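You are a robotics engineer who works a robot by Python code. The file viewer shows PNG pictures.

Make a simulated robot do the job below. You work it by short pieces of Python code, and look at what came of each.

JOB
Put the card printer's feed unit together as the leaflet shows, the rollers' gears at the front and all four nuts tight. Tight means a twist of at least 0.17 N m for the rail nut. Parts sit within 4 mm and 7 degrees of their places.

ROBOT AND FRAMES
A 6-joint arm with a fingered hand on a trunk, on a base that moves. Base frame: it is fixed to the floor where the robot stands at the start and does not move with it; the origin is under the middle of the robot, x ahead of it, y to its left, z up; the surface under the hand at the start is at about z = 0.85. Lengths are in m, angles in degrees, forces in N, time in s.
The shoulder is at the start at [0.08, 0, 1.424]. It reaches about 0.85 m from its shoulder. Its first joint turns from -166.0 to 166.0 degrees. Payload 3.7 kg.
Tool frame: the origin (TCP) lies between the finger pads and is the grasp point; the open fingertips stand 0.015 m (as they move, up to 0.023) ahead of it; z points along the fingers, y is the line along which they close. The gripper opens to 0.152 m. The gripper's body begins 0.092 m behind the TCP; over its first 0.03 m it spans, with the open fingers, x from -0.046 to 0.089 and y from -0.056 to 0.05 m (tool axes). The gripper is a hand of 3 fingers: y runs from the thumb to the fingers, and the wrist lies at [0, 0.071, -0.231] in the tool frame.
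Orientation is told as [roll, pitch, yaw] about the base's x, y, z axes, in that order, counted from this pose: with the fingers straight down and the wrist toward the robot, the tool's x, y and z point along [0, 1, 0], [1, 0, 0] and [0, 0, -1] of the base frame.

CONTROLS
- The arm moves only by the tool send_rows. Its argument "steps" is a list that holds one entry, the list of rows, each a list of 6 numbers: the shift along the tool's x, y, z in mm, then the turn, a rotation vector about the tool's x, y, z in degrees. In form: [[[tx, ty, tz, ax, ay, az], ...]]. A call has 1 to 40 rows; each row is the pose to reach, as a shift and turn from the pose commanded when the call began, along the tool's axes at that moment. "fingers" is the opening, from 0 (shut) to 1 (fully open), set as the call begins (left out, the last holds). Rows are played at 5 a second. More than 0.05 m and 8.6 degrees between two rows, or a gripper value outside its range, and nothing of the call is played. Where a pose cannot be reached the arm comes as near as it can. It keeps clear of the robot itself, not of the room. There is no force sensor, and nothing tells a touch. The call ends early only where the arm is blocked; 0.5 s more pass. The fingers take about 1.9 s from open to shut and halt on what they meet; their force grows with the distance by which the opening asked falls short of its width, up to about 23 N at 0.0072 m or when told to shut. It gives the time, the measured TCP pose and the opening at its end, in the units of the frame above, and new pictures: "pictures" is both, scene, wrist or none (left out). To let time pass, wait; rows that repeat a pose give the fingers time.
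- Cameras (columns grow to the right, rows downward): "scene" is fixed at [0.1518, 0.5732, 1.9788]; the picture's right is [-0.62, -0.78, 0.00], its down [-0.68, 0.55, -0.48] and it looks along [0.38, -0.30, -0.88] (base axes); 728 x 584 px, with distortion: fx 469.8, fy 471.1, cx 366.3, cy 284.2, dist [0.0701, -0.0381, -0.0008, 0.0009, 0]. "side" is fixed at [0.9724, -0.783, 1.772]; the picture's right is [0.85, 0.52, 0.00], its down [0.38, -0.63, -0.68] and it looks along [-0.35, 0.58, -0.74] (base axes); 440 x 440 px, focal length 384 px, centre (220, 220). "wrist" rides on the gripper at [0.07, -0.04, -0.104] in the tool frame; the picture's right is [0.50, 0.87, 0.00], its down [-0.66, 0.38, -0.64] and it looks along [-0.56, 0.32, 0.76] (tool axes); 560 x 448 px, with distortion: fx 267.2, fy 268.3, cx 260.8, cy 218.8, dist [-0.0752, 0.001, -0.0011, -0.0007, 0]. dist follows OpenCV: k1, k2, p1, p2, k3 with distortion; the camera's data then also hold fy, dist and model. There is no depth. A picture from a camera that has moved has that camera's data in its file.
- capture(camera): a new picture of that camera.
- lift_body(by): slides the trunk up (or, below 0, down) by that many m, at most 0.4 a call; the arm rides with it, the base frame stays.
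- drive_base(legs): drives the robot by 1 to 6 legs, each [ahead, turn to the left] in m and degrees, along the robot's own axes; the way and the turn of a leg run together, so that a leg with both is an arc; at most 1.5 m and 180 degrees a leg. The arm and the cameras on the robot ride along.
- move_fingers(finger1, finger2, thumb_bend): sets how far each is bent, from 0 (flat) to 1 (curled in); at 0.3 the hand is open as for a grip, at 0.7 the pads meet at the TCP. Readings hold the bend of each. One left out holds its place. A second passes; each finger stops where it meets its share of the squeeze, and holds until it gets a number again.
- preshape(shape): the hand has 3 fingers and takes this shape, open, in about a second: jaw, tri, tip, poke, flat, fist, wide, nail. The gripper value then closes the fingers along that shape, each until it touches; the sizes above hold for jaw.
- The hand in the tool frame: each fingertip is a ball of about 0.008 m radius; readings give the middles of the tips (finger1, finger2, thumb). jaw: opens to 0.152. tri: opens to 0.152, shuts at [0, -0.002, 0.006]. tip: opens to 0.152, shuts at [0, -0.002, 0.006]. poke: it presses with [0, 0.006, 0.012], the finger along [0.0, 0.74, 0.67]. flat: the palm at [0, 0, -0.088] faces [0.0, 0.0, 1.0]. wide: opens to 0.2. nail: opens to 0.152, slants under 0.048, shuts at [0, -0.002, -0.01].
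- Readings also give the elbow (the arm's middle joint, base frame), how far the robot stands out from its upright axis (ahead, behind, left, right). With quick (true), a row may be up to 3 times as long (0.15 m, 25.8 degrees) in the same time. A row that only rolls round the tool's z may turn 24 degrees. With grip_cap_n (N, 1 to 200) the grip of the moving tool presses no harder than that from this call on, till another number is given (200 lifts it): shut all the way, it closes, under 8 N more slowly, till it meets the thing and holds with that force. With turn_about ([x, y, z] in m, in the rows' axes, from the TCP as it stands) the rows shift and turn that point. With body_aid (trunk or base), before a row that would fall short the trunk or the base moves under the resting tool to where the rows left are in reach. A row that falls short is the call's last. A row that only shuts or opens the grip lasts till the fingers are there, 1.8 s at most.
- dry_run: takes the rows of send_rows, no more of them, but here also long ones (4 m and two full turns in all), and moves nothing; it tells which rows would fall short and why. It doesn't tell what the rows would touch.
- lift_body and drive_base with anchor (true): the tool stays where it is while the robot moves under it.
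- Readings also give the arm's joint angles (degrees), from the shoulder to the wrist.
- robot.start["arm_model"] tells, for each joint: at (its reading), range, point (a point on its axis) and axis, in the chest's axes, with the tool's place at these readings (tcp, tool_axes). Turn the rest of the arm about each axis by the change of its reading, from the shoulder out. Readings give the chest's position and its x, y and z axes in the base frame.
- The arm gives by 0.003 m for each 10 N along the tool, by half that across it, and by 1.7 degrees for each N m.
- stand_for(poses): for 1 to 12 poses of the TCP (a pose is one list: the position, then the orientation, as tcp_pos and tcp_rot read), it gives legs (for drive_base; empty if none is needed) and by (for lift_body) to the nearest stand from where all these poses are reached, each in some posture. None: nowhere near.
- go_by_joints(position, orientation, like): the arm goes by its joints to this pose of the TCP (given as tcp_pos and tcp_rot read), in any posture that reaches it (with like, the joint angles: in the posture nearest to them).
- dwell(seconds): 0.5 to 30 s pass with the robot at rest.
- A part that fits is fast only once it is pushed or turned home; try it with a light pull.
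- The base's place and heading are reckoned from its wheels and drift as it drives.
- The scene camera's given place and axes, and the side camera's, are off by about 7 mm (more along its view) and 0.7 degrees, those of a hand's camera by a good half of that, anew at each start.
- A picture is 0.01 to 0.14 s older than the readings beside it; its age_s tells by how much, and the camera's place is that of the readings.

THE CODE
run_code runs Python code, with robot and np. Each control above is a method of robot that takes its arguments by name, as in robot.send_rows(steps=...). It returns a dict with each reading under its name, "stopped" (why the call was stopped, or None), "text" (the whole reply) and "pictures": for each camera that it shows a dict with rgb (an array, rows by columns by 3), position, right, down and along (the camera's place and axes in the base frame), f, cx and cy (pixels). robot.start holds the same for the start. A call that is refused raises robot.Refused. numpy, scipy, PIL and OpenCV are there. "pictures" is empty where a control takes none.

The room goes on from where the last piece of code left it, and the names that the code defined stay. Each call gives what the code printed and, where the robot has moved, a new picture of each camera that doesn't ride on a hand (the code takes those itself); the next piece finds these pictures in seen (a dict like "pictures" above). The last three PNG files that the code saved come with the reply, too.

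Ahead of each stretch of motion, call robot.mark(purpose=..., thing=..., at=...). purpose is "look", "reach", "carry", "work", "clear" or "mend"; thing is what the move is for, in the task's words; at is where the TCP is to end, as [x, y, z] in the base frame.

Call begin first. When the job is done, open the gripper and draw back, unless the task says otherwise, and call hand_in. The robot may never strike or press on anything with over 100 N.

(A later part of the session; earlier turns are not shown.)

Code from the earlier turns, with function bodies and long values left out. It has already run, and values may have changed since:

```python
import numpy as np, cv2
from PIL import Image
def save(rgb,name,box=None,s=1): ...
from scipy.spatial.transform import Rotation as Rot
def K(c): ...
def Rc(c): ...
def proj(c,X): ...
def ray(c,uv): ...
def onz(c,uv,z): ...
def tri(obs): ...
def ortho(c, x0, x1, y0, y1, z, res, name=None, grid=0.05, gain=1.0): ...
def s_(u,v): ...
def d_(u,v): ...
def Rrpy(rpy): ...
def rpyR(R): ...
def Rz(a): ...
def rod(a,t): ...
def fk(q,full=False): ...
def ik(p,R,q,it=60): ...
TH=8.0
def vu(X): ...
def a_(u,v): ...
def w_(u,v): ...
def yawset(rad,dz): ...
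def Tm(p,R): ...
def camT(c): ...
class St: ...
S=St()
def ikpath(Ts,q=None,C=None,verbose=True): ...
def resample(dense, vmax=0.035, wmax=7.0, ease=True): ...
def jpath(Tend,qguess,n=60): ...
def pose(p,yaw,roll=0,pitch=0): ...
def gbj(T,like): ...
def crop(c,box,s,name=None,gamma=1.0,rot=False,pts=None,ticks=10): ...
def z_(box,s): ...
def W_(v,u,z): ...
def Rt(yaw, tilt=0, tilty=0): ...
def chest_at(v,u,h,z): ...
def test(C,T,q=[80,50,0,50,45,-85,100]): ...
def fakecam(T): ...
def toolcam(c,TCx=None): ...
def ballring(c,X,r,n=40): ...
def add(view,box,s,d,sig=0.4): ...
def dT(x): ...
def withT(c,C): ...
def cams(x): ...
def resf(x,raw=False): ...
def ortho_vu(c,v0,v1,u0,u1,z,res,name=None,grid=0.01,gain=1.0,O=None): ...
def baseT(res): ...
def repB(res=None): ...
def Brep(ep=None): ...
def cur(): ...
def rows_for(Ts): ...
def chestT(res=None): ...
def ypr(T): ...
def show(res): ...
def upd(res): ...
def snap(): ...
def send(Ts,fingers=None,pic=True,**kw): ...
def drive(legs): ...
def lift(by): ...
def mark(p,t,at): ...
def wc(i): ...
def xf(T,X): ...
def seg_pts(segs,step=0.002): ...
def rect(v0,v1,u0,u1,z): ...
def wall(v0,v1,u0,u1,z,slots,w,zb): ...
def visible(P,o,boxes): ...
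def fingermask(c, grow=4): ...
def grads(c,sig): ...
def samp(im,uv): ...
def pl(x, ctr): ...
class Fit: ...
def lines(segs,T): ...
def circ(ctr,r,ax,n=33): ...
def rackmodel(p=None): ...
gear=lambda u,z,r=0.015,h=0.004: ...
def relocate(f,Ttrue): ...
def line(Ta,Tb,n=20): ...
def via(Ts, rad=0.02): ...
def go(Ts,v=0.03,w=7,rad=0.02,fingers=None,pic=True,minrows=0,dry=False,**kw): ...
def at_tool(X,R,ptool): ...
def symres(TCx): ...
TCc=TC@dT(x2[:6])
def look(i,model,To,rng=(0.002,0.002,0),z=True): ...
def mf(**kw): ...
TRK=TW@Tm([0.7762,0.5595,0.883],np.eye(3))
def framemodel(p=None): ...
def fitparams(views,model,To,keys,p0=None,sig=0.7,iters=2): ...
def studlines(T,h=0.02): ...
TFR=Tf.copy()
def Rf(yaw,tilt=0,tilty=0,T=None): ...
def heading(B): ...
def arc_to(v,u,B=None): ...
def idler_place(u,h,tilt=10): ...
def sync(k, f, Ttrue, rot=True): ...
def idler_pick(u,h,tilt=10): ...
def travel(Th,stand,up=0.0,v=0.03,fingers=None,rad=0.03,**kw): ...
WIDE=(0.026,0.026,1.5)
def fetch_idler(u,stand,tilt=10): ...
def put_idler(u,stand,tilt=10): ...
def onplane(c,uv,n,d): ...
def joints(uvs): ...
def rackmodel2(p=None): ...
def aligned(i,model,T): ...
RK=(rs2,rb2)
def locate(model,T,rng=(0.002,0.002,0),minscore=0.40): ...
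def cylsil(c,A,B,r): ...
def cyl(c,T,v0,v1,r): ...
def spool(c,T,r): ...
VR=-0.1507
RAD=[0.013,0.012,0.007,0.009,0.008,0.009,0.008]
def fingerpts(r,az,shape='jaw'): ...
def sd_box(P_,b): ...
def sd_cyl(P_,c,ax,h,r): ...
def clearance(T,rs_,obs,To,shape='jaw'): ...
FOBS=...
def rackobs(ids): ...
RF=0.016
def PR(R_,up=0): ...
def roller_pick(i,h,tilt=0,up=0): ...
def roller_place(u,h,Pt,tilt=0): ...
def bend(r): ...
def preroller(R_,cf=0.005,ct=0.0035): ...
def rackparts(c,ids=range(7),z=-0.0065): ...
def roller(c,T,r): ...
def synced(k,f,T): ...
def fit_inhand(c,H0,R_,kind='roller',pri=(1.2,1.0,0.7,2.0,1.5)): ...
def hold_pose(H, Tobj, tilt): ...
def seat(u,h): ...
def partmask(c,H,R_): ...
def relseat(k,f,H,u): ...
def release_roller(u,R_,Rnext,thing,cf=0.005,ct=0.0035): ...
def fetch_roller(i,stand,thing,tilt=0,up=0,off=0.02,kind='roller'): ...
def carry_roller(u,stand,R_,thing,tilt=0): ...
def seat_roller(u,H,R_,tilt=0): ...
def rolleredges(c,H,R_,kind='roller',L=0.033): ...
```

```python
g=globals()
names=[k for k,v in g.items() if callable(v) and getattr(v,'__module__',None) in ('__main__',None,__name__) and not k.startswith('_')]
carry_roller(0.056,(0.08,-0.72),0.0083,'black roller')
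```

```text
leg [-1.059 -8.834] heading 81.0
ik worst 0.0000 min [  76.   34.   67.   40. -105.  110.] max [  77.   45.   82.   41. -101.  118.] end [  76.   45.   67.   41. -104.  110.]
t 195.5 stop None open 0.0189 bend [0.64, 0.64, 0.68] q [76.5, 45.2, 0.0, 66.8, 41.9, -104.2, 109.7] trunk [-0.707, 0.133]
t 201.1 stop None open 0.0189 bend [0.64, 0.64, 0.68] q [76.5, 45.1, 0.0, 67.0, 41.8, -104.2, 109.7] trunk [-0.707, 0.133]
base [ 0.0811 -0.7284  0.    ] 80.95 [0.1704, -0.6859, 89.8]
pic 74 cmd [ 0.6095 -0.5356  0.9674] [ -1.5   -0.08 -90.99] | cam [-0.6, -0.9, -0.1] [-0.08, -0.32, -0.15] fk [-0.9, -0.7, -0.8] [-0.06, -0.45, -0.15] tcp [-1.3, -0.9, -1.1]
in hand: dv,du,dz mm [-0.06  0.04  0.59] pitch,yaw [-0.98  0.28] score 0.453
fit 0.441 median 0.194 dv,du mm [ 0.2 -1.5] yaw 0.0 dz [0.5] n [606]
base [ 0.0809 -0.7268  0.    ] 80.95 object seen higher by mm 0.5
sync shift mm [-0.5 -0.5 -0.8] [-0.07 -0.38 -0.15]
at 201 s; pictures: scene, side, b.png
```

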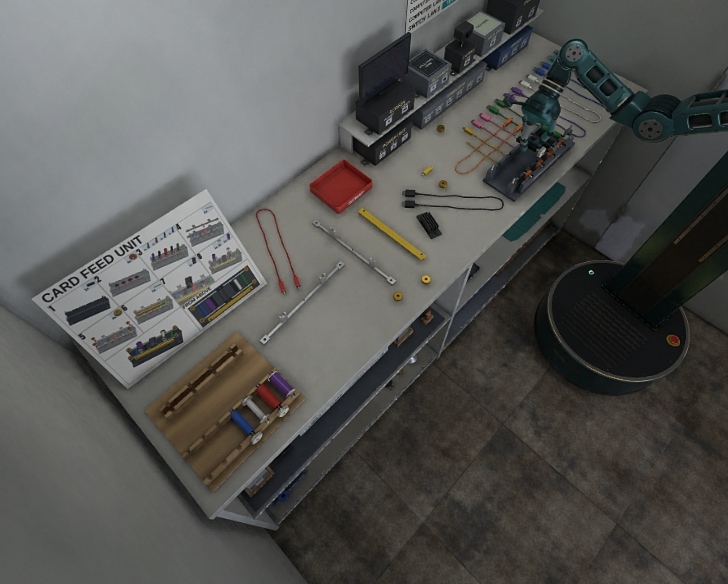

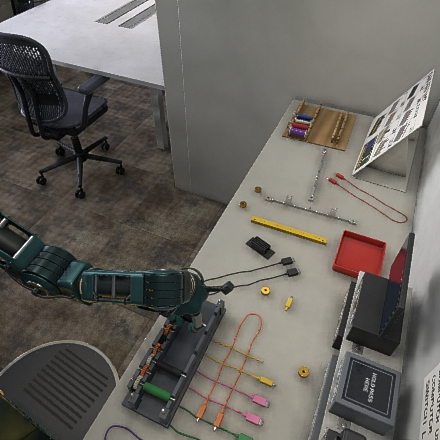

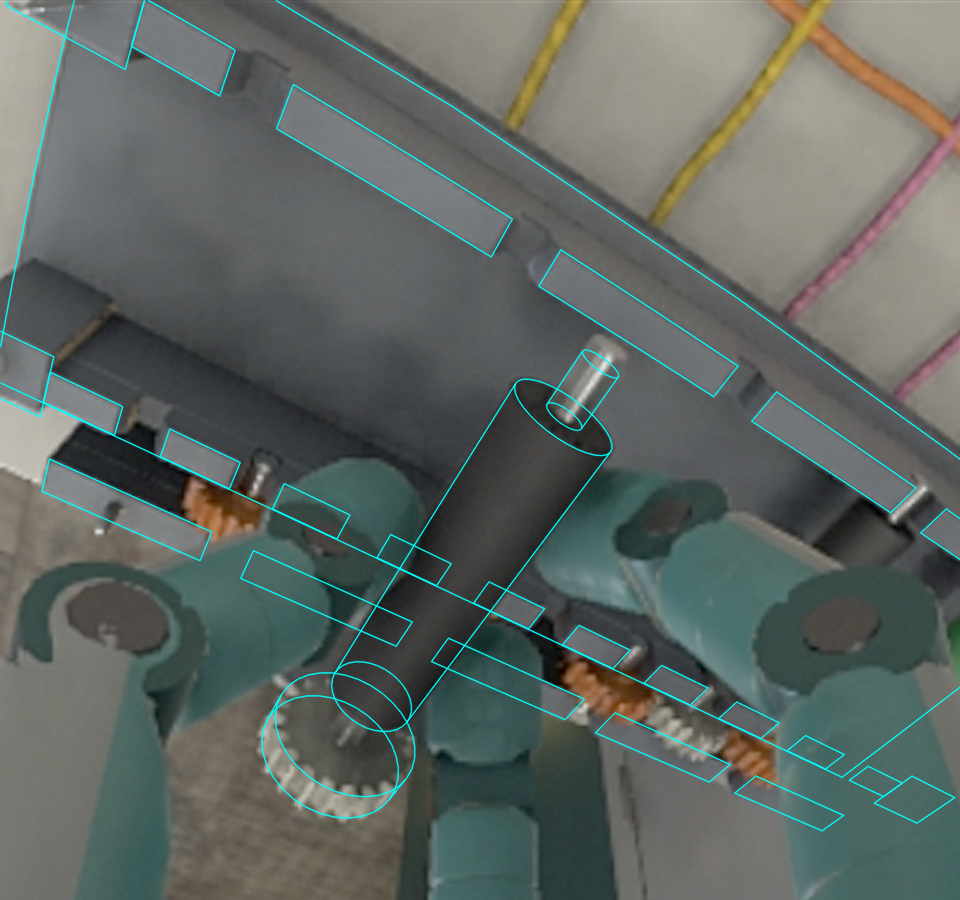

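```python
seat_roller(0.056,S.H,0.0083)
```

```text
ik worst 0.0000 min [  76.   44.   60.   40. -103.  106.] max [ 76.  45.  66.  41. -98. 109.] end [ 76.  44.  60.  40. -98. 106.]
t 202.8 stop None open 0.0189 bend [0.64, 0.64, 0.68] q [75.6, 44.2, 0.0, 60.1, 40.5, -98.5, 105.7] trunk [-0.707, 0.133]
pic 75 cmd [ 0.6086 -0.5272  0.9253] [ -2.48  -0.08 -91.27] | cam [-0.6, 1.2, 0.3] [0.03, 0.02, 0.11] fk [-0.5, -0.2, 1.5] [-0.19, -0.13, 0.12] tcp [-1.2, -0.2, 1.6]
fit 0.381 median 0.236 dv,du mm [0.7 0.4] yaw -0.04 dz [-0.2] n [560]
base [ 0.0803 -0.7276  0.    ] 80.99 object seen higher by mm -0.2
sync shift mm [-0.4  0.3  0.8] [-0.08 -0.05  0.11]
axle far [-1.1 -0.7 24.4] near [-1.1 -0.9 24.2]
ik worst 0.0000 min [ 75.  44.  55.  40. -98. 103.] max [ 76.  44.  60.  40. -95. 105.] end [ 75.  44.  55.  40. -95. 103.]
t 204.3 stop None open 0.0186 bend [0.64, 0.64, 0.68] q [75.5, 44.2, 0.0, 54.9, 40.1, -94.6, 102.4] trunk [-0.707, 0.133]
pic 76 cmd [ 0.6086 -0.5272  0.9026] [ -2.48  -0.08 -91.27] | cam [-1.5, -0.5, 0.8] [0.01, -0.05, 0.31] fk [0.0, -0.5, 0.3] [-0.09, -0.08, 0.23] tcp [-1.4, 0.2, 1.5]
in hand: dv,du,dz mm [-0.33  0.04  0.33] pitch,yaw [-1.09  0.87] score 0.358
fit 0.377 median 0.229 dv,du mm [-0.1 -0.8] yaw 0.07 dz [0.3] n [494]
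axle far [0.  1.1 2. ] near [ 0.  -0.3  0.4]
at 204 s; pictures: scene, side, a.png
```

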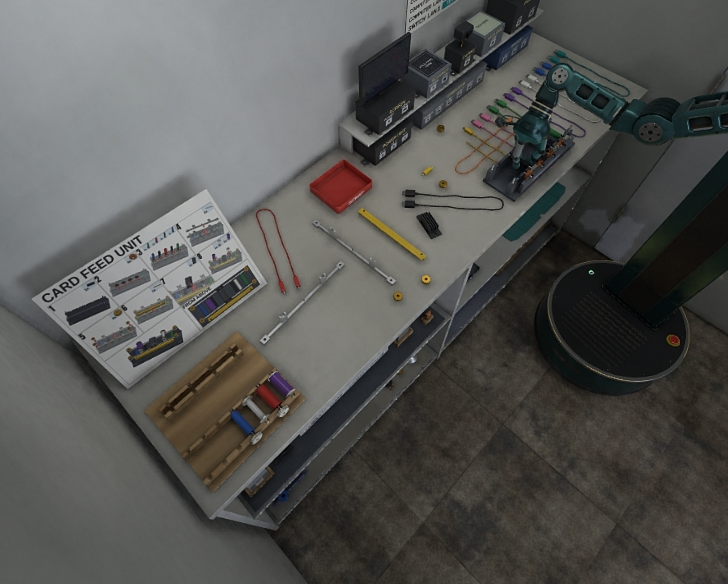

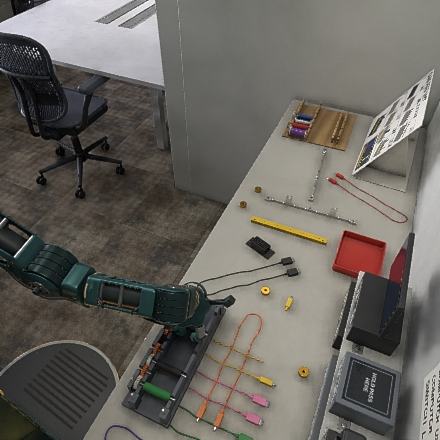

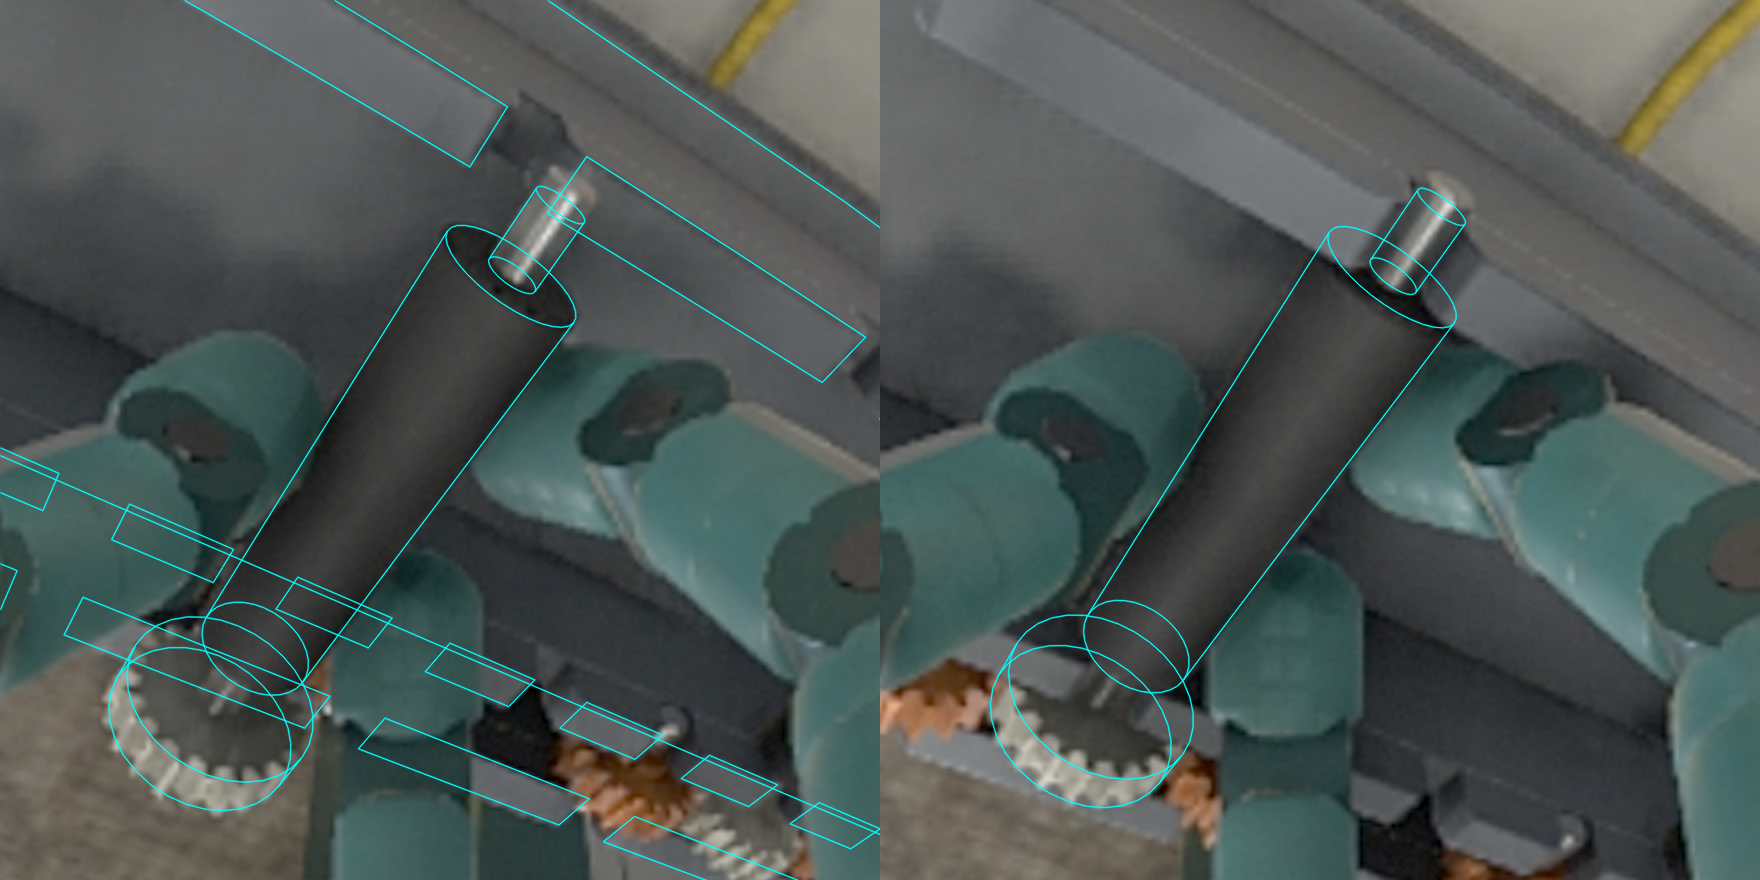

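```python
release_roller(0.056,0.0083,0.0085,'black roller')
```

```text
t 205.3 stop None open 0.0335 bend [0.64, 0.64, 0.58] q [75.6, 44.2, 0.0, 54.9, 40.1, -94.7, 102.5] trunk [-0.707, 0.133]
[[0.0146, 0.0085, 0.0092], [-0.0151, 0.0086, 0.0087], [-0.0001, -0.0368, 0.0086]]
ik worst 0.0000 min [  75.   44.   56.   40. -101.  103.] max [ 75.  45.  63.  41. -95. 108.] end [  75.   45.   63.   41. -101.  108.]
t 206.7 stop None open 0.029 bend [0.63, 0.63, 0.59] q [75.5, 45.3, 0.0, 62.5, 40.9, -101.2, 108.1] trunk [-0.707, 0.133]
pic 77 cmd [ 0.6086 -0.5272  0.9476] [ -2.48  -0.08 -91.27] | cam [0.1, 0.2, 0.5] [0.07, 0.04, 0.21] fk [0.1, -0.7, 0.3] [-0.1, -0.11, 0.22] tcp [-0.8, 0.0, -0.1]
fit 0.416 median 0.266 dv,du mm [-0.6  0.1] yaw 0.05 dz [0.1] n [605]
at 207 s; pictures: scene, side, b.png
```

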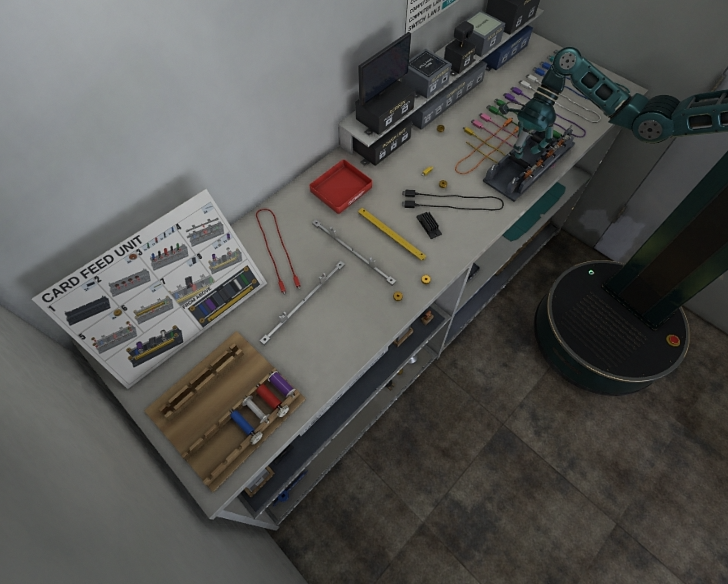

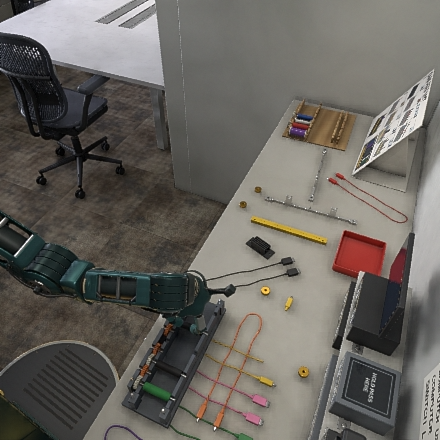

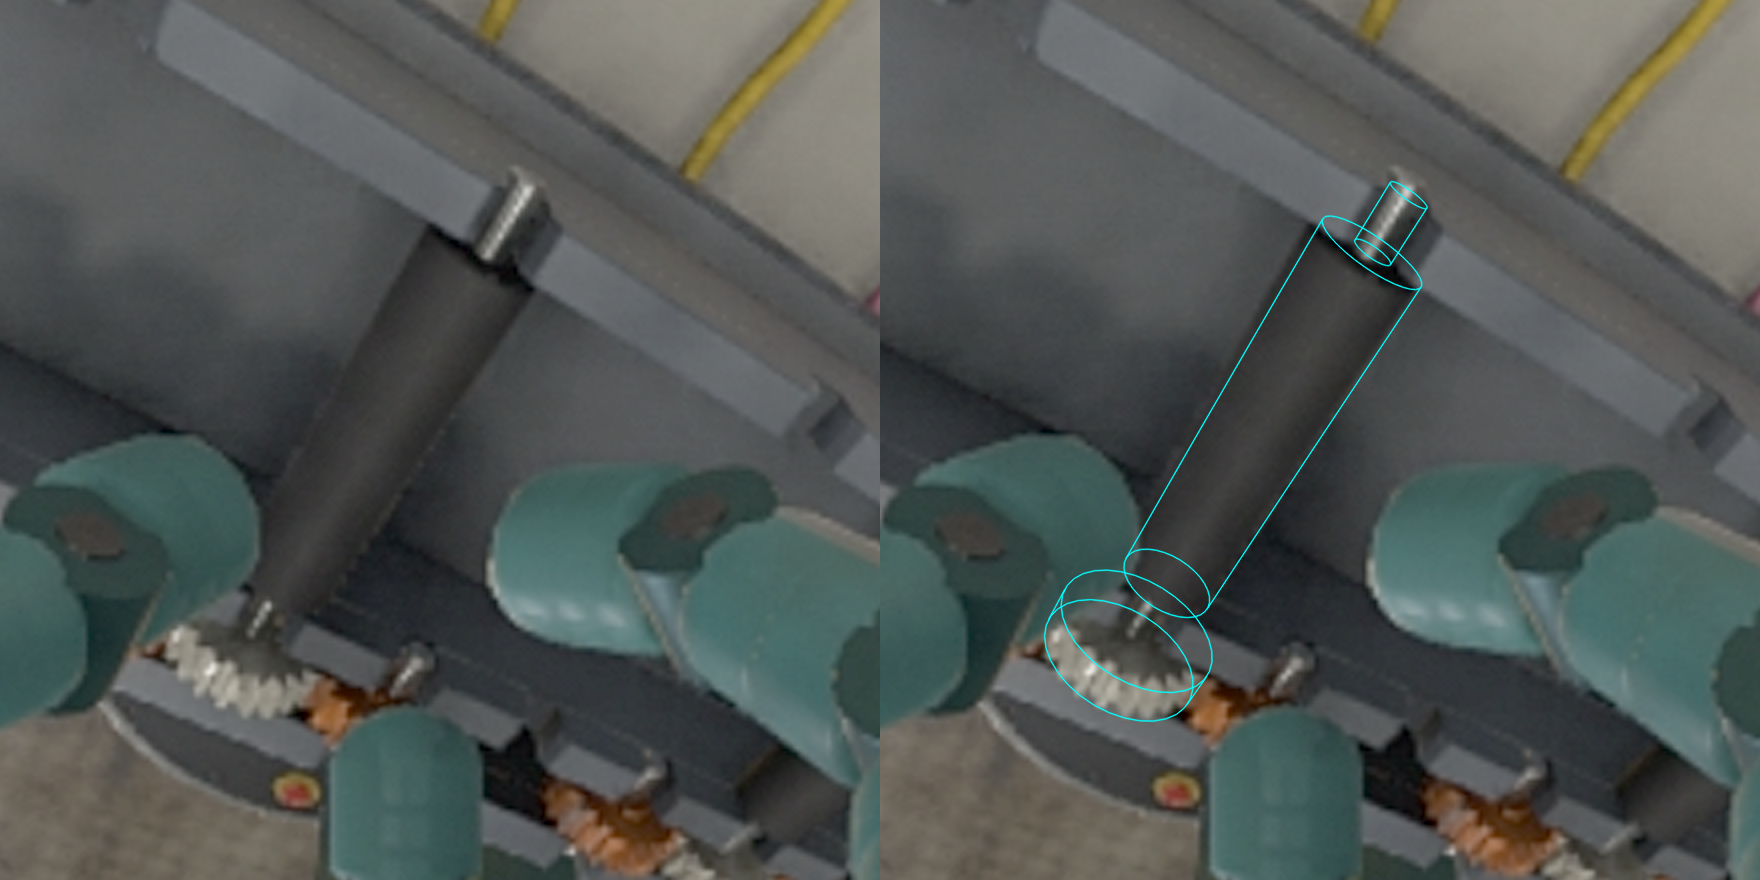

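```python
print(RAD,RF)
R_=RAD[3]
rs_=(RF+0.005,RF+0.005,2*(R_+0.008)-RF/2+0.0035)
for h in (0,0.005,0.01,0.02):
    print(h,clearance(roller_pick(3,h),rs_,rackobs([0,1,2]),TRK),clearance(roller_pick(3,h),rs_,rackobs([3]),TRK))
print(arc_to(0.16,0.29)[0], heading(arc_to(0.16,0.29)[1])-TH)
print(test(chest_at(0.16,0.29,heading(arc_to(0.16,0.29)[1])-TH,S.zc),roller_pick(3,0)))
```

```text
[0.013, 0.012, 0.007, 0.0085, 0.0082, 0.009, 0.008] 0.016
0 {'f1': ('fl2', 1.2), 'f2': ('fl2', 1.2), 'th': ('board', 13.0)} {'f1': ('r3', 2.0), 'f2': ('r3', 2.0), 'th': ('r3', 4.0)}
0.005 {'f1': ('fl2', 3.7), 'f2': ('fl2', 3.7), 'th': ('board', 18.0)} {'f1': ('r3', 2.7), 'f2': ('r3', 2.7), 'th': ('r3', 4.6)}
0.01 {'f1': ('fl2', 6.2), 'f2': ('fl2', 6.2), 'th': ('board', 23.0)} {'f1': ('r3', 4.5), 'f2': ('r3', 4.5), 'th': ('r3', 6.3)}
0.02 {'f1': ('fl2', 11.2), 'f2': ('fl2', 11.2), 'th': ('wall', 28.9)} {'f1': ('r3', 10.7), 'f2': ('r3', 10.7), 'th': ('r3', 12.1)}
[np.float64(1.0217729944614136), np.float64(9.06480870399553)] 90.05381481882124
([77, 33, 71, 39, -93, 110], np.float64(0.0))
at 207 s; pictures: none, as the robot has not moved
```

```python
R_=RAD[3]
rs_=(RF+0.004,RF+0.004,2*(R_+0.008)-RF/2+0.0035)
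for tilt in (0,-5,-10,-15):
    for up in (0,0.002):
        print(tilt,up,clearance(roller_pick(3,0,tilt,up),rs_,rackobs([0,1,2]),TRK))
print('red')
R_=RAD[1]
for tilt in (0,-4,-8,-12):
    for up in (0,0.003,0.005,0.007):
        s=np.sqrt((R_+0.008)**2-up**2)
        rs_=(RF+0.003,RF+0.003,2*s-RF/2+0.0025)
        print(tilt,up,clearance(roller_pick(1,0,tilt,up),rs_,rackobs([0,2]),TRK))
```

```text
0 0 {'f1': ('fl2', 1.9), 'f2': ('fl2', 1.9), 'th': ('board', 13.0)}
0 0.002 {'f1': ('fl2', 3.0), 'f2': ('fl2', 3.0), 'th': ('board', 15.0)}
-5 0 {'f1': ('fl2', 3.6), 'f2': ('fl2', 3.6), 'th': ('board', 11.3)}
-5 0.002 {'f1': ('fl2', 4.7), 'f2': ('fl2', 4.7), 'th': ('board', 13.2)}
-10 0 {'f1': ('fl2', 5.1), 'f2': ('fl2', 5.1), 'th': ('board', 9.5)}
-10 0.002 {'f1': ('fl2', 6.2), 'f2': ('fl2', 6.2), 'th': ('board', 11.5)}
-15 0 {'f1': ('wall', 6.3), 'f2': ('wall', 6.4), 'th': ('board', 7.8)}
-15 0.002 {'f1': ('wall', 7.2), 'f2': ('wall', 7.3), 'th': ('board', 9.7)}
red
0 0 {'f1': ('r0', -3.0), 'f2': ('r0', -3.0), 'th': ('r2', 0.6)}
0 0.003 {'f1': ('r0', -1.8), 'f2': ('r0', -1.8), 'th': ('r2', 2.0)}
0 0.005 {'f1': ('r0', -0.8), 'f2': ('r0', -0.8), 'th': ('r2', 3.1)}
0 0.007 {'f1': ('r0', 0.4), 'f2': ('r0', 0.4), 'th': ('r2', 4.5)}
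-4 0 {'f1': ('r0', -2.2), 'f2': ('r0', -2.2), 'th': ('r2', -0.6)}
-4 0.003 {'f1': ('r0', -1.0), 'f2': ('r0', -1.0), 'th': ('r2', 0.8)}
-4 0.005 {'f1': ('r0', 0.0), 'f2': ('r0', 0.0), 'th': ('r2', 1.9)}
-4 0.007 {'f1': ('r0', 1.4), 'f2': ('r0', 1.4), 'th': ('r2', 3.3)}
-8 0 {'f1': ('r0', -1.6), 'f2': ('r0', -1.6), 'th': ('r2', -1.9)}
-8 0.003 {'f1': ('r0', -0.3), 'f2': ('r0', -0.3), 'th': ('r2', -0.6)}
-8 0.005 {'f1': ('r0', 1.0), 'f2': ('r0', 1.0), 'th': ('r2', 0.6)}
-8 0.007 {'f1': ('r0', 2.5), 'f2': ('r0', 2.5), 'th': ('r2', 1.9)}
-12 0 {'f1': ('r0', -1.0), 'f2': ('r0', -1.0), 'th': ('r2', -3.4)}
-12 0.003 {'f1': ('r0', 0.6), 'f2': ('r0', 0.6), 'th': ('r2', -2.1)}
-12 0.005 {'f1': ('r0', 2.1), 'f2': ('r0', 2.1), 'th': ('r2', -1.0)}
-12 0.007 {'f1': ('r0', 3.8), 'f2': ('r0', 3.8), 'th': ('r2', 0.3)}
at 207 s; pictures: none, as the robot has not moved
```

```python
fetch_roller(3,(0.16,0.29),'blue roller',tilt=-5,up=0.001)
```

```text
leg [1.022 9.065] heading 90.1
ik worst 0.0000 min [  76.   37.   66.   36. -107.  111.] max [  77.   45.   83.   41. -103.  118.] end [  77.   37.   83.   36. -107.  118.]
t 207.8 stop None open 0.0291 bend [0.63, 0.63, 0.59] q [76.7, 37.3, 0.0, 82.5, 35.8, -107.0, 117.9] trunk [-0.707, 0.133]
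t 213.2 stop None open 0.0291 bend [0.63, 0.63, 0.59] q [76.7, 37.4, 0.0, 82.2, 35.7, -106.9, 117.9] trunk [-0.707, 0.133]
base [0.1592 0.2952 0.    ] 90.58 [0.0957, 0.3351, 99.4]
pic 78 cmd [0.6224 0.5417 0.9594] [ -0.    -5.   -89.47] | cam [-0.8, -0.9, -0.8] [0.17, 0.01, 0.2] fk [-0.9, -1.1, 0.4] [0.05, 0.0, 0.06] tcp [-1.7, -0.8, 0.3]
fit 0.363 median 0.165 dv,du mm [3.  4.5] yaw 0.23 dz [-0.5] n [530]
Traceback (most recent call last):
  File "code77", line 1, in <module>
    fetch_roller(3,(0.16,0.29),'blue roller',tilt=-5,up=0.001)
    ~~~~~~~~~~~~^^^^^^^^^^^^^^^^^^^^^^^^^^^^^^^^^^^^^^^^^^^^^^
  File "code63", line 6, in fetch_roller
    locate(RK,TRK,WIDE)
    ~~~~~~^^^^^^^^^^^^^
  File "code53", line 7, in locate
    crop(k,(0,0,560,448),2.5,'bad.png',1.5,pts=lines(model[0],f.T)); raise Exception('poor fit')
                                                                     ^^^^^^^^^^^^^^^^^^^^^^^^^^^
Exception: poor fit
at 213 s; pictures: scene, side, bad.png
```

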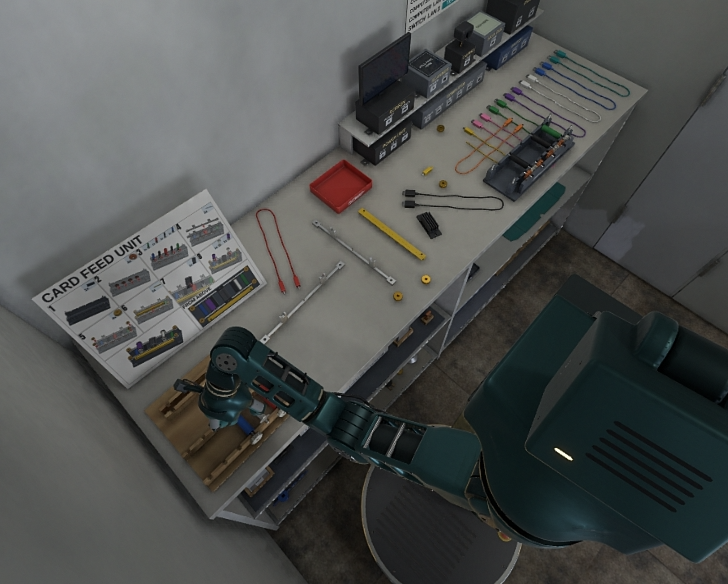

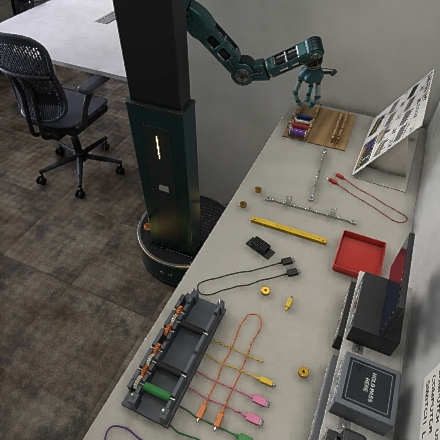

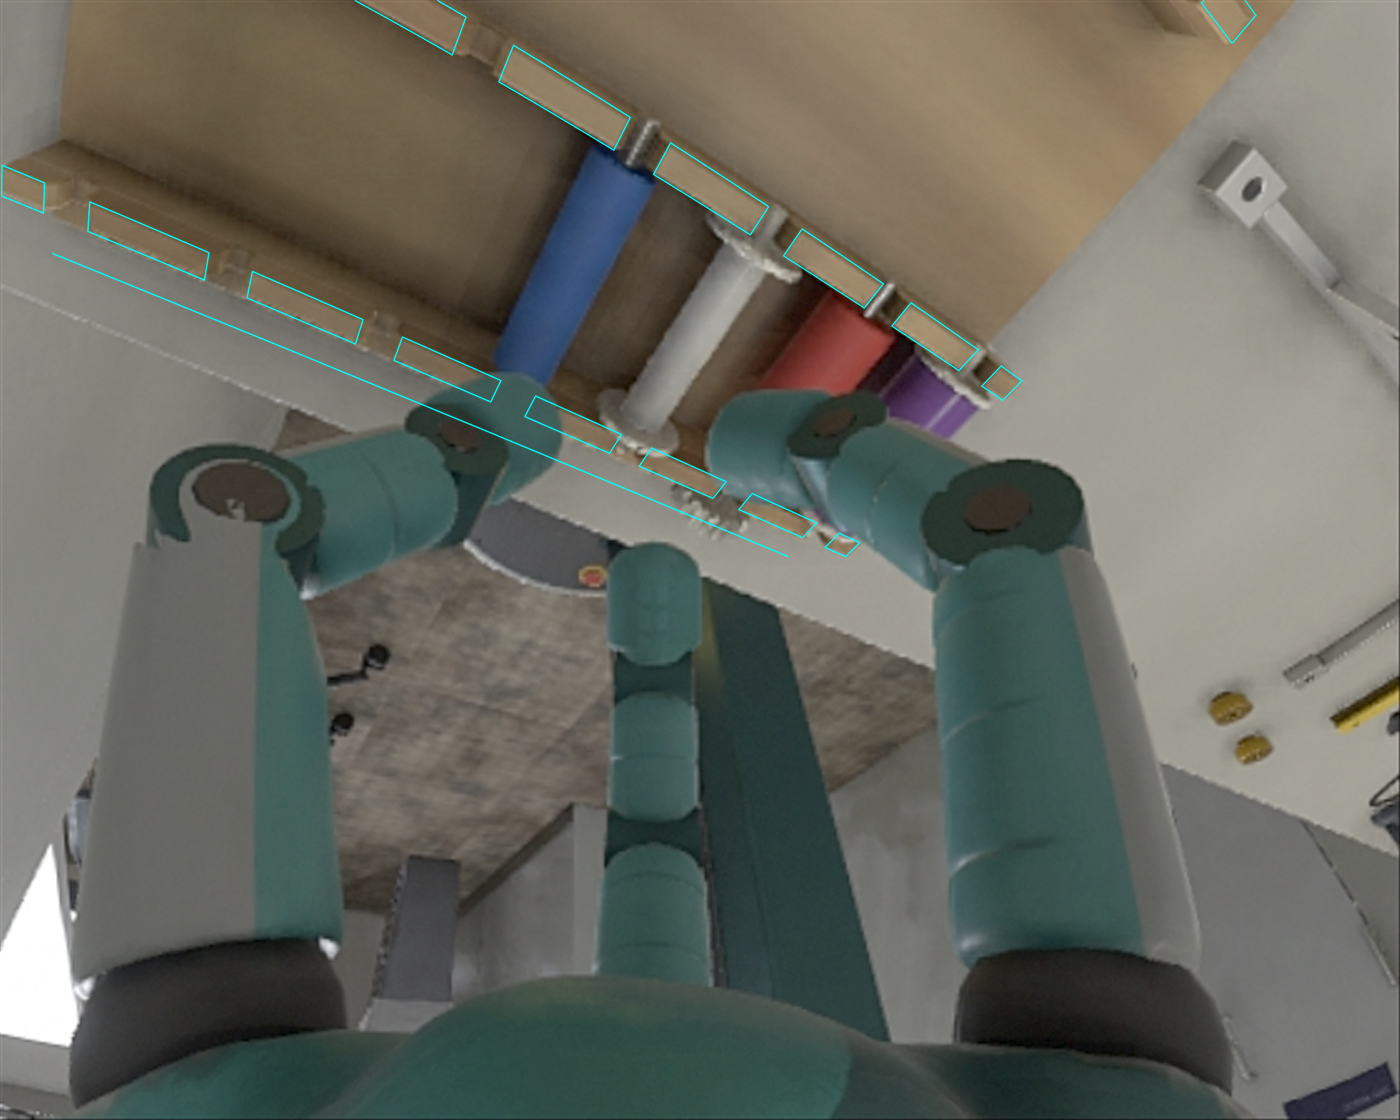

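```python
def grab_roller(i,thing,tilt=0,up=0,kind='roller',ms=0.31):
    locate(RK,TRK,WIDE,minscore=ms)
    go([roller_pick(i,0.045,tilt,up),roller_pick(i,0.024,tilt,up)],v=0.02)
    k,f=locate(RK,TRK,minscore=ms)
    go([roller_pick(i,0,tilt,up)],v=0.008)
    k,f=look(-1,RK,TRK); k2=synced(k,f,TRK); Tr=TRK@Tm([VR,(i-3)*0.04+0.0005,-0.0065],np.eye(3))
    e=xf(np.linalg.inv(Tr)@k2['Tw'],PR(RAD[i],up)); print('grip point rel axis',np.round(e*1e3,1))
    a=crop(k2,(160,70,380,290),4,None,1.6,pts=rackparts(k2,[i]))
    if e[2]>0.002 or abs(e[0])>0.003:
        sync(k,f,TRK,rot=False); go([roller_pick(i,0,tilt,up)],v=0.004,pic=False)
    mf(finger1=0.72,finger2=0.72,thumb_bend=0.72)
    snap(); k,f=look(-1,RK,TRK); k2=synced(k,f,TRK)
    print('tips rel roller',np.round(xf(np.linalg.inv(Tr)@k2['Tw'],k['tips'])*1e3,1).tolist())
    S.Hin=np.linalg.inv(k2['Tw'])@Tr
    T=cur(); T[2,3]+=0.035; mark('carry',thing,T[:3,3]); go([T],v=0.01); print(S.last['fingertips'])
    S.H=fit_inhand(S.W[-1],S.Hin,RAD[i]+0.0002,kind); kt=toolcam(S.W[-1],TCc)
    b=crop(kt,(160,70,380,290),4,None,1.6,pts=(roller if kind=='roller' else spool)(kt,S.H,RAD[i]))
    Image.fromarray(np.hstack([a,b])).save('a.png')
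grab_roller(3,'blue roller',tilt=-5,up=0.001)
```

```text
fit 0.363 median 0.165 dv,du mm [3.  4.5] yaw 0.23 dz [-0.5] n [530]
base [0.1552 0.2926 0.    ] 90.36 object seen higher by mm -0.5
sync shift mm [-0.6 -0.7  0.4] [0.11 0.01 0.13]
ik worst 0.0000 min [  75.   36.   73.   34. -105.  113.] max [ 76.  37.  81.  35. -97. 117.] end [ 75.  36.  73.  34. -97. 113.]
t 214.5 stop None open 0.0291 bend [0.63, 0.63, 0.59] q [75.0, 36.3, 0.0, 72.5, 33.9, -97.0, 113.4] trunk [-0.707, 0.133]
pic 79 cmd [0.6255 0.5522 0.9084] [  0.  -5. -90.] | cam [0.4, -0.0, 0.2] [0.37, 0.02, -0.1] fk [0.4, -0.3, -0.7] [0.22, -0.01, -0.14] tcp [-0.0, 0.3, -0.3]
fit 0.38 median 0.252 dv,du mm [-0.1 -0.3] yaw -0.26 dz [0.1] n [391]
base [0.1565 0.2907 0.    ] 90.61 object seen higher by mm 0.1
sync shift mm [ 0.3 -0.1 -0.3] [ 0.29  0.   -0.12]
ik worst 0.0000 min [ 75.  35.  69.  34. -96. 111.] max [ 75.  36.  72.  34. -93. 113.] end [ 75.  35.  69.  34. -93. 111.]
t 215.7 stop None open 0.0288 bend [0.63, 0.63, 0.59] q [74.9, 35.0, 0.0, 69.8, 33.5, -93.2, 110.7] trunk [-0.707, 0.133]
pic 80 cmd [0.6255 0.5522 0.8844] [  0.  -5. -90.] | cam [0.0, -0.7, -1.1] [-0.41, 0.11, 0.24] fk [0.7, 0.0, -0.0] [-0.46, 0.01, 0.3] tcp [-0.7, 0.5, -0.3]
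fit 0.408 median 0.221 dv,du mm [0.4 0.3] yaw 0.05 dz [0.1] n [255]
grip point rel axis [-0.1 -0.  -0.5]
t 216.9 stop None open 0.0175 bend [0.66, 0.64, 0.68] q [75.0, 35.1, 0.0, 70.0, 33.6, -93.3, 110.8] trunk [-0.707, 0.133]
[[0.0127, 0.0074, 0.0081], [-0.0148, 0.009, 0.0086], [0.0007, -0.0222, 0.0111]]
pic 81 cmd [0.6255 0.5522 0.8844] [  0.  -5. -90.] | cam [1.3, -0.9, 3.0] [-0.45, -0.04, 0.23] fk [0.5, -1.1, 1.8] [-0.59, -0.13, 0.19] tcp [1.1, -0.3, 1.3]
fit 0.403 median 0.219 dv,du mm [0.5 0.3] yaw 0.03 dz [0.] n [291]
tips rel roller [[13.0, -15.5, 2.2], [-14.5, -17.2, 1.6], [0.9, 13.7, -3.4]]
ik worst 0.0000 min [ 75.  35.  70.  34. -99. 111.] max [ 75.  37.  75.  34. -94. 115.] end [ 75.  37.  75.  34. -99. 115.]
t 218.8 stop None open 0.0177 bend [0.66, 0.66, 0.67] q [74.9, 36.2, 0.0, 75.2, 33.9, -98.7, 114.4] trunk [-0.707, 0.133]
pic 82 cmd [0.6255 0.5522 0.9194] [  0.  -5. -90.] | cam [1.0, 0.3, -0.5] [-0.34, -0.02, 0.19] fk [0.7, 0.3, -0.4] [-0.44, -0.01, 0.29] tcp [-0.2, 0.4, 0.1]
[[0.0133, 0.0072, 0.0076], [-0.0137, 0.0082, 0.0081], [0.0007, -0.0222, 0.0111]]
in hand: dv,du,dz mm [-1.27 -0.14  0.61] pitch,yaw [-1.66 -1.02] score 0.358
at 219 s; pictures: scene, side, a.png
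```

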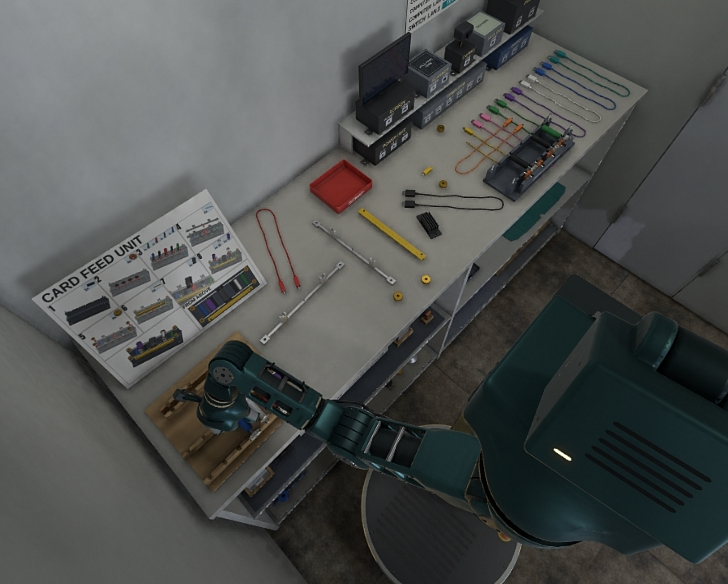

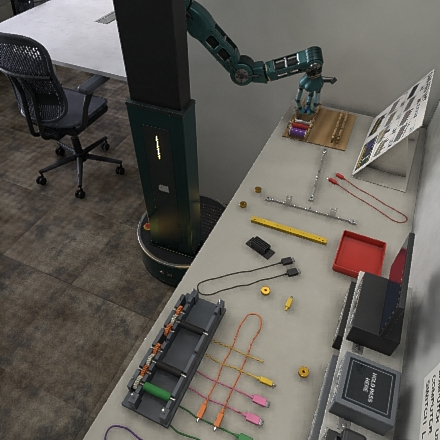

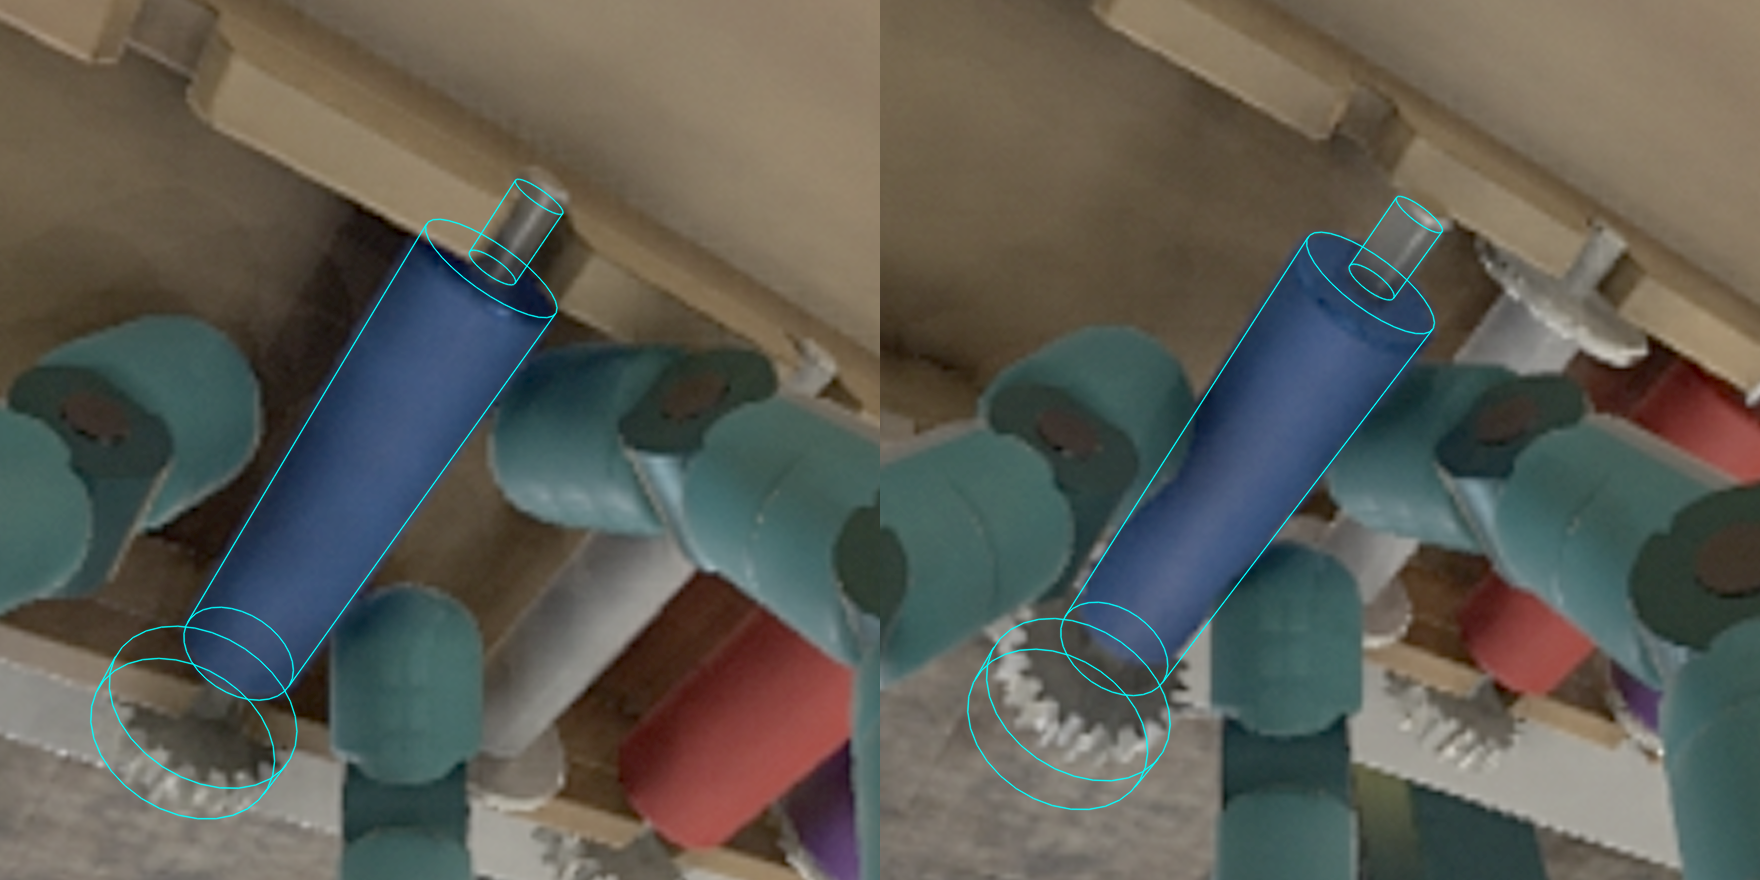

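```python
kt=toolcam(S.W[-1],TCc); ims=[]
best=None
for p0 in (-4,-8,-12):
    H0=S.Hin@Tm([0,0,0],Rot.from_euler('y',p0,degrees=True).as_matrix())
    H1=fit_inhand(S.W[-1],H0,0.0087,pri=(2,1.5,2,6,3))
    D=np.linalg.inv(S.Hin)@H1; print(np.round(D[:3,3]*1e3,1),np.round(np.degrees(Rot.from_matrix(D[:3,:3]).as_rotvec()),1))
    ims.append(crop(kt,(160,70,380,290),3,None,1.6,pts=roller(kt,H1,0.0085)))
Image.fromarray(np.hstack(ims)).save('a.png')
Image.fromarray(np.hstack([crop(toolcam(S.W[i],TCc),(160,70,380,290),3,None,1.6) for i in (73,81,82)])).save('b.png')
```

```text
in hand: dv,du,dz mm [-1.15  0.08  1.05] pitch,yaw [-0.36 -0.27] score 0.371
[-1.2  0.1  1. ] [ 0.  -4.4 -0.3]
in hand: dv,du,dz mm [-0.37 -0.4  -0.22] pitch,yaw [-3.25  2.44] score 0.435
[-0.3 -0.4 -0.3] [ -0.2 -11.3   2.4]
in hand: dv,du,dz mm [-0.56 -0.46 -0.48] pitch,yaw [0.71 2.24] score 0.437
[-0.5 -0.5 -0.6] [ -0.2 -11.3   2.2]
at 219 s; pictures: a.png, b.png
```

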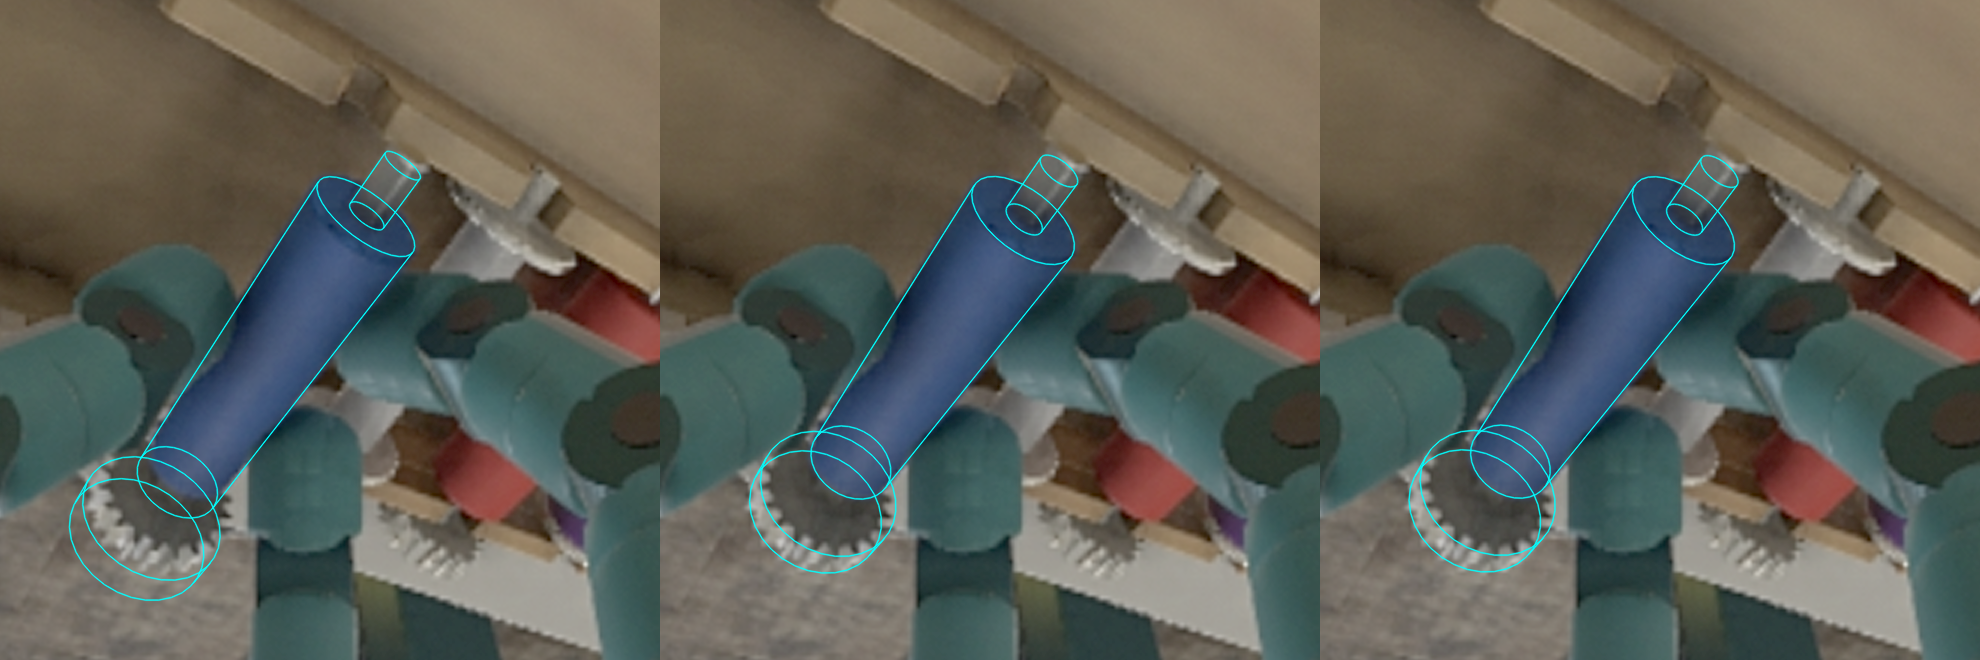

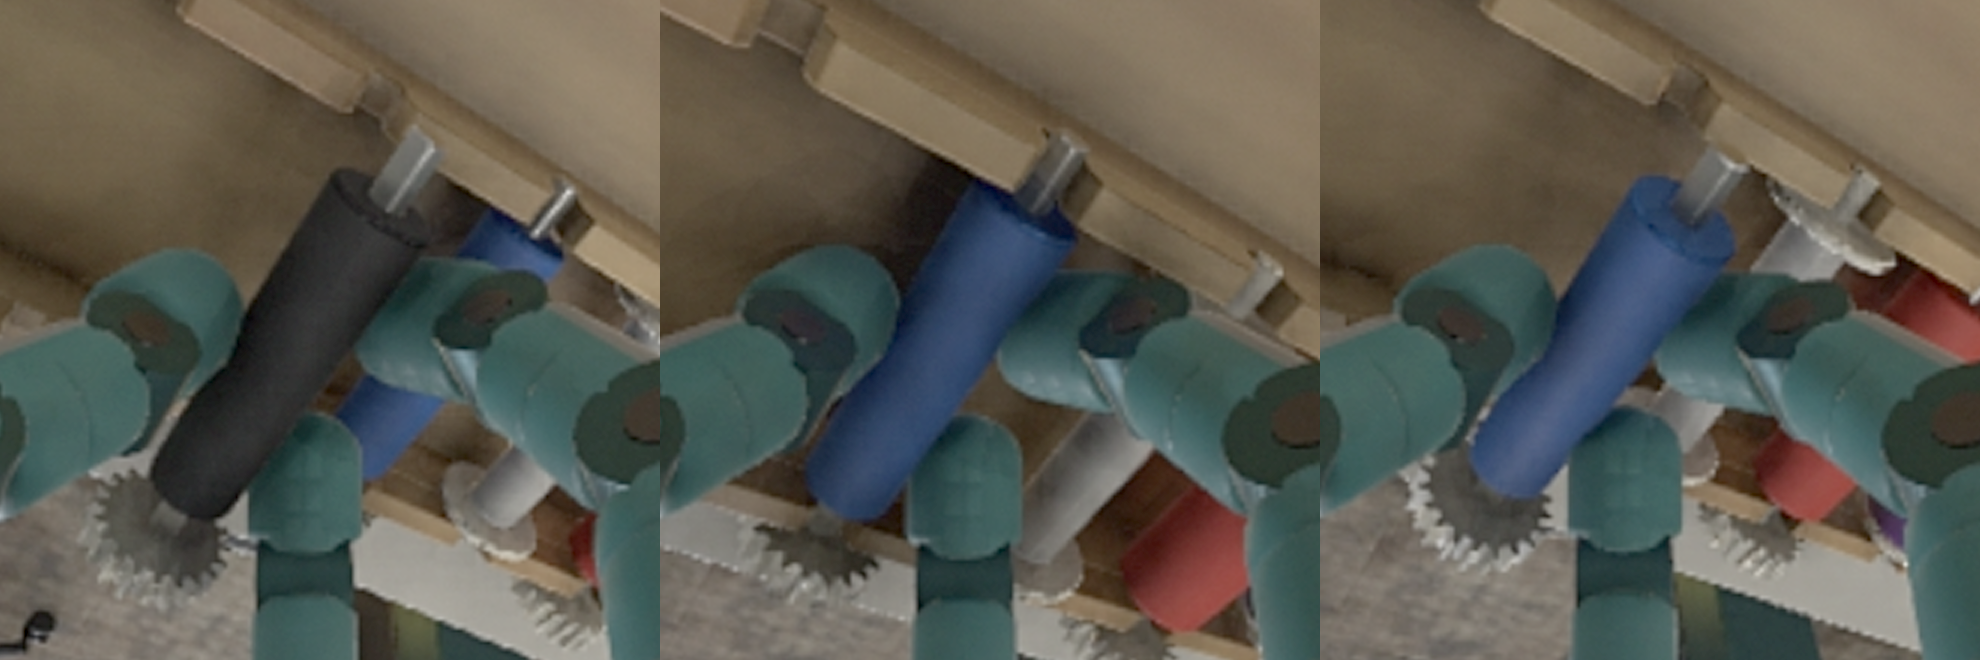

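```python
S.H=H1.copy()
leg,Bn=arc_to(0.085,-0.665); print(leg,heading(Bn)-TH)
C_=chest_at(0.085,-0.665,heading(Bn)-TH,S.zc)
for h in (0.065,0.03,0):
    T=hold_pose(S.H,seat(0.112,h),-3); print(ypr(T),test(C_,T), clearance(T,(0.016,0.016,0.022),FOBS,TFR), clearance(T,(0.021,0.021,0.035),FOBS,TFR))
print([o[0] for o in FOBS])
```

```text
[np.float64(-0.9595604724618033), np.float64(-9.780311884531875)] 80.83401744742667
[-10.84  -3.02 -92.29] ([75, 54, 50, 39, -104, 112], np.float64(0.0)) {'f1': ('wall', 54.9), 'f2': ('idler', 59.4), 'th': ('stud', 46.6)} {'f1': ('wall', 53.0), 'f2': ('idler', 58.0), 'th': ('stud', 43.2)}
[-10.84  -3.02 -92.29] ([75, 53, 43, 39, -98, 107], np.float64(0.0)) {'f1': ('wall', 23.5), 'f2': ('wall', 28.8), 'th': ('stud', 28.1)} {'f1': ('wall', 20.5), 'f2': ('wall', 27.4), 'th': ('stud', 25.4)}
[-10.84  -3.02 -92.29] ([75, 55, 34, 38, -92, 102], np.float64(0.0)) {'f1': ('wall', 3.4), 'f2': ('wall', 12.2), 'th': ('stud', 17.8)} {'f1': ('wall', 0.4), 'f2': ('wall', 8.7), 'th': ('wall', 17.9)}
['wall', 'wall', 'wall', 'wall', 'wall', 'wall', 'wall', 'wall', 'wall', 'wall', 'wall', 'wall', 'wall', 'wall', 'wall', 'wall', 'wall', 'wall', 'wall', 'wall', 'wall', 'wall', 'wall', 'wall', 'wall', 'wall', 'wall', 'wall', 'wall', 'stud', 'stud', 'stud', 'stud', 'pin', 'pin', 'idler', 'idler', 'idler', 'idler']
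at 219 s; pictures: none, as the robot has not moved
```

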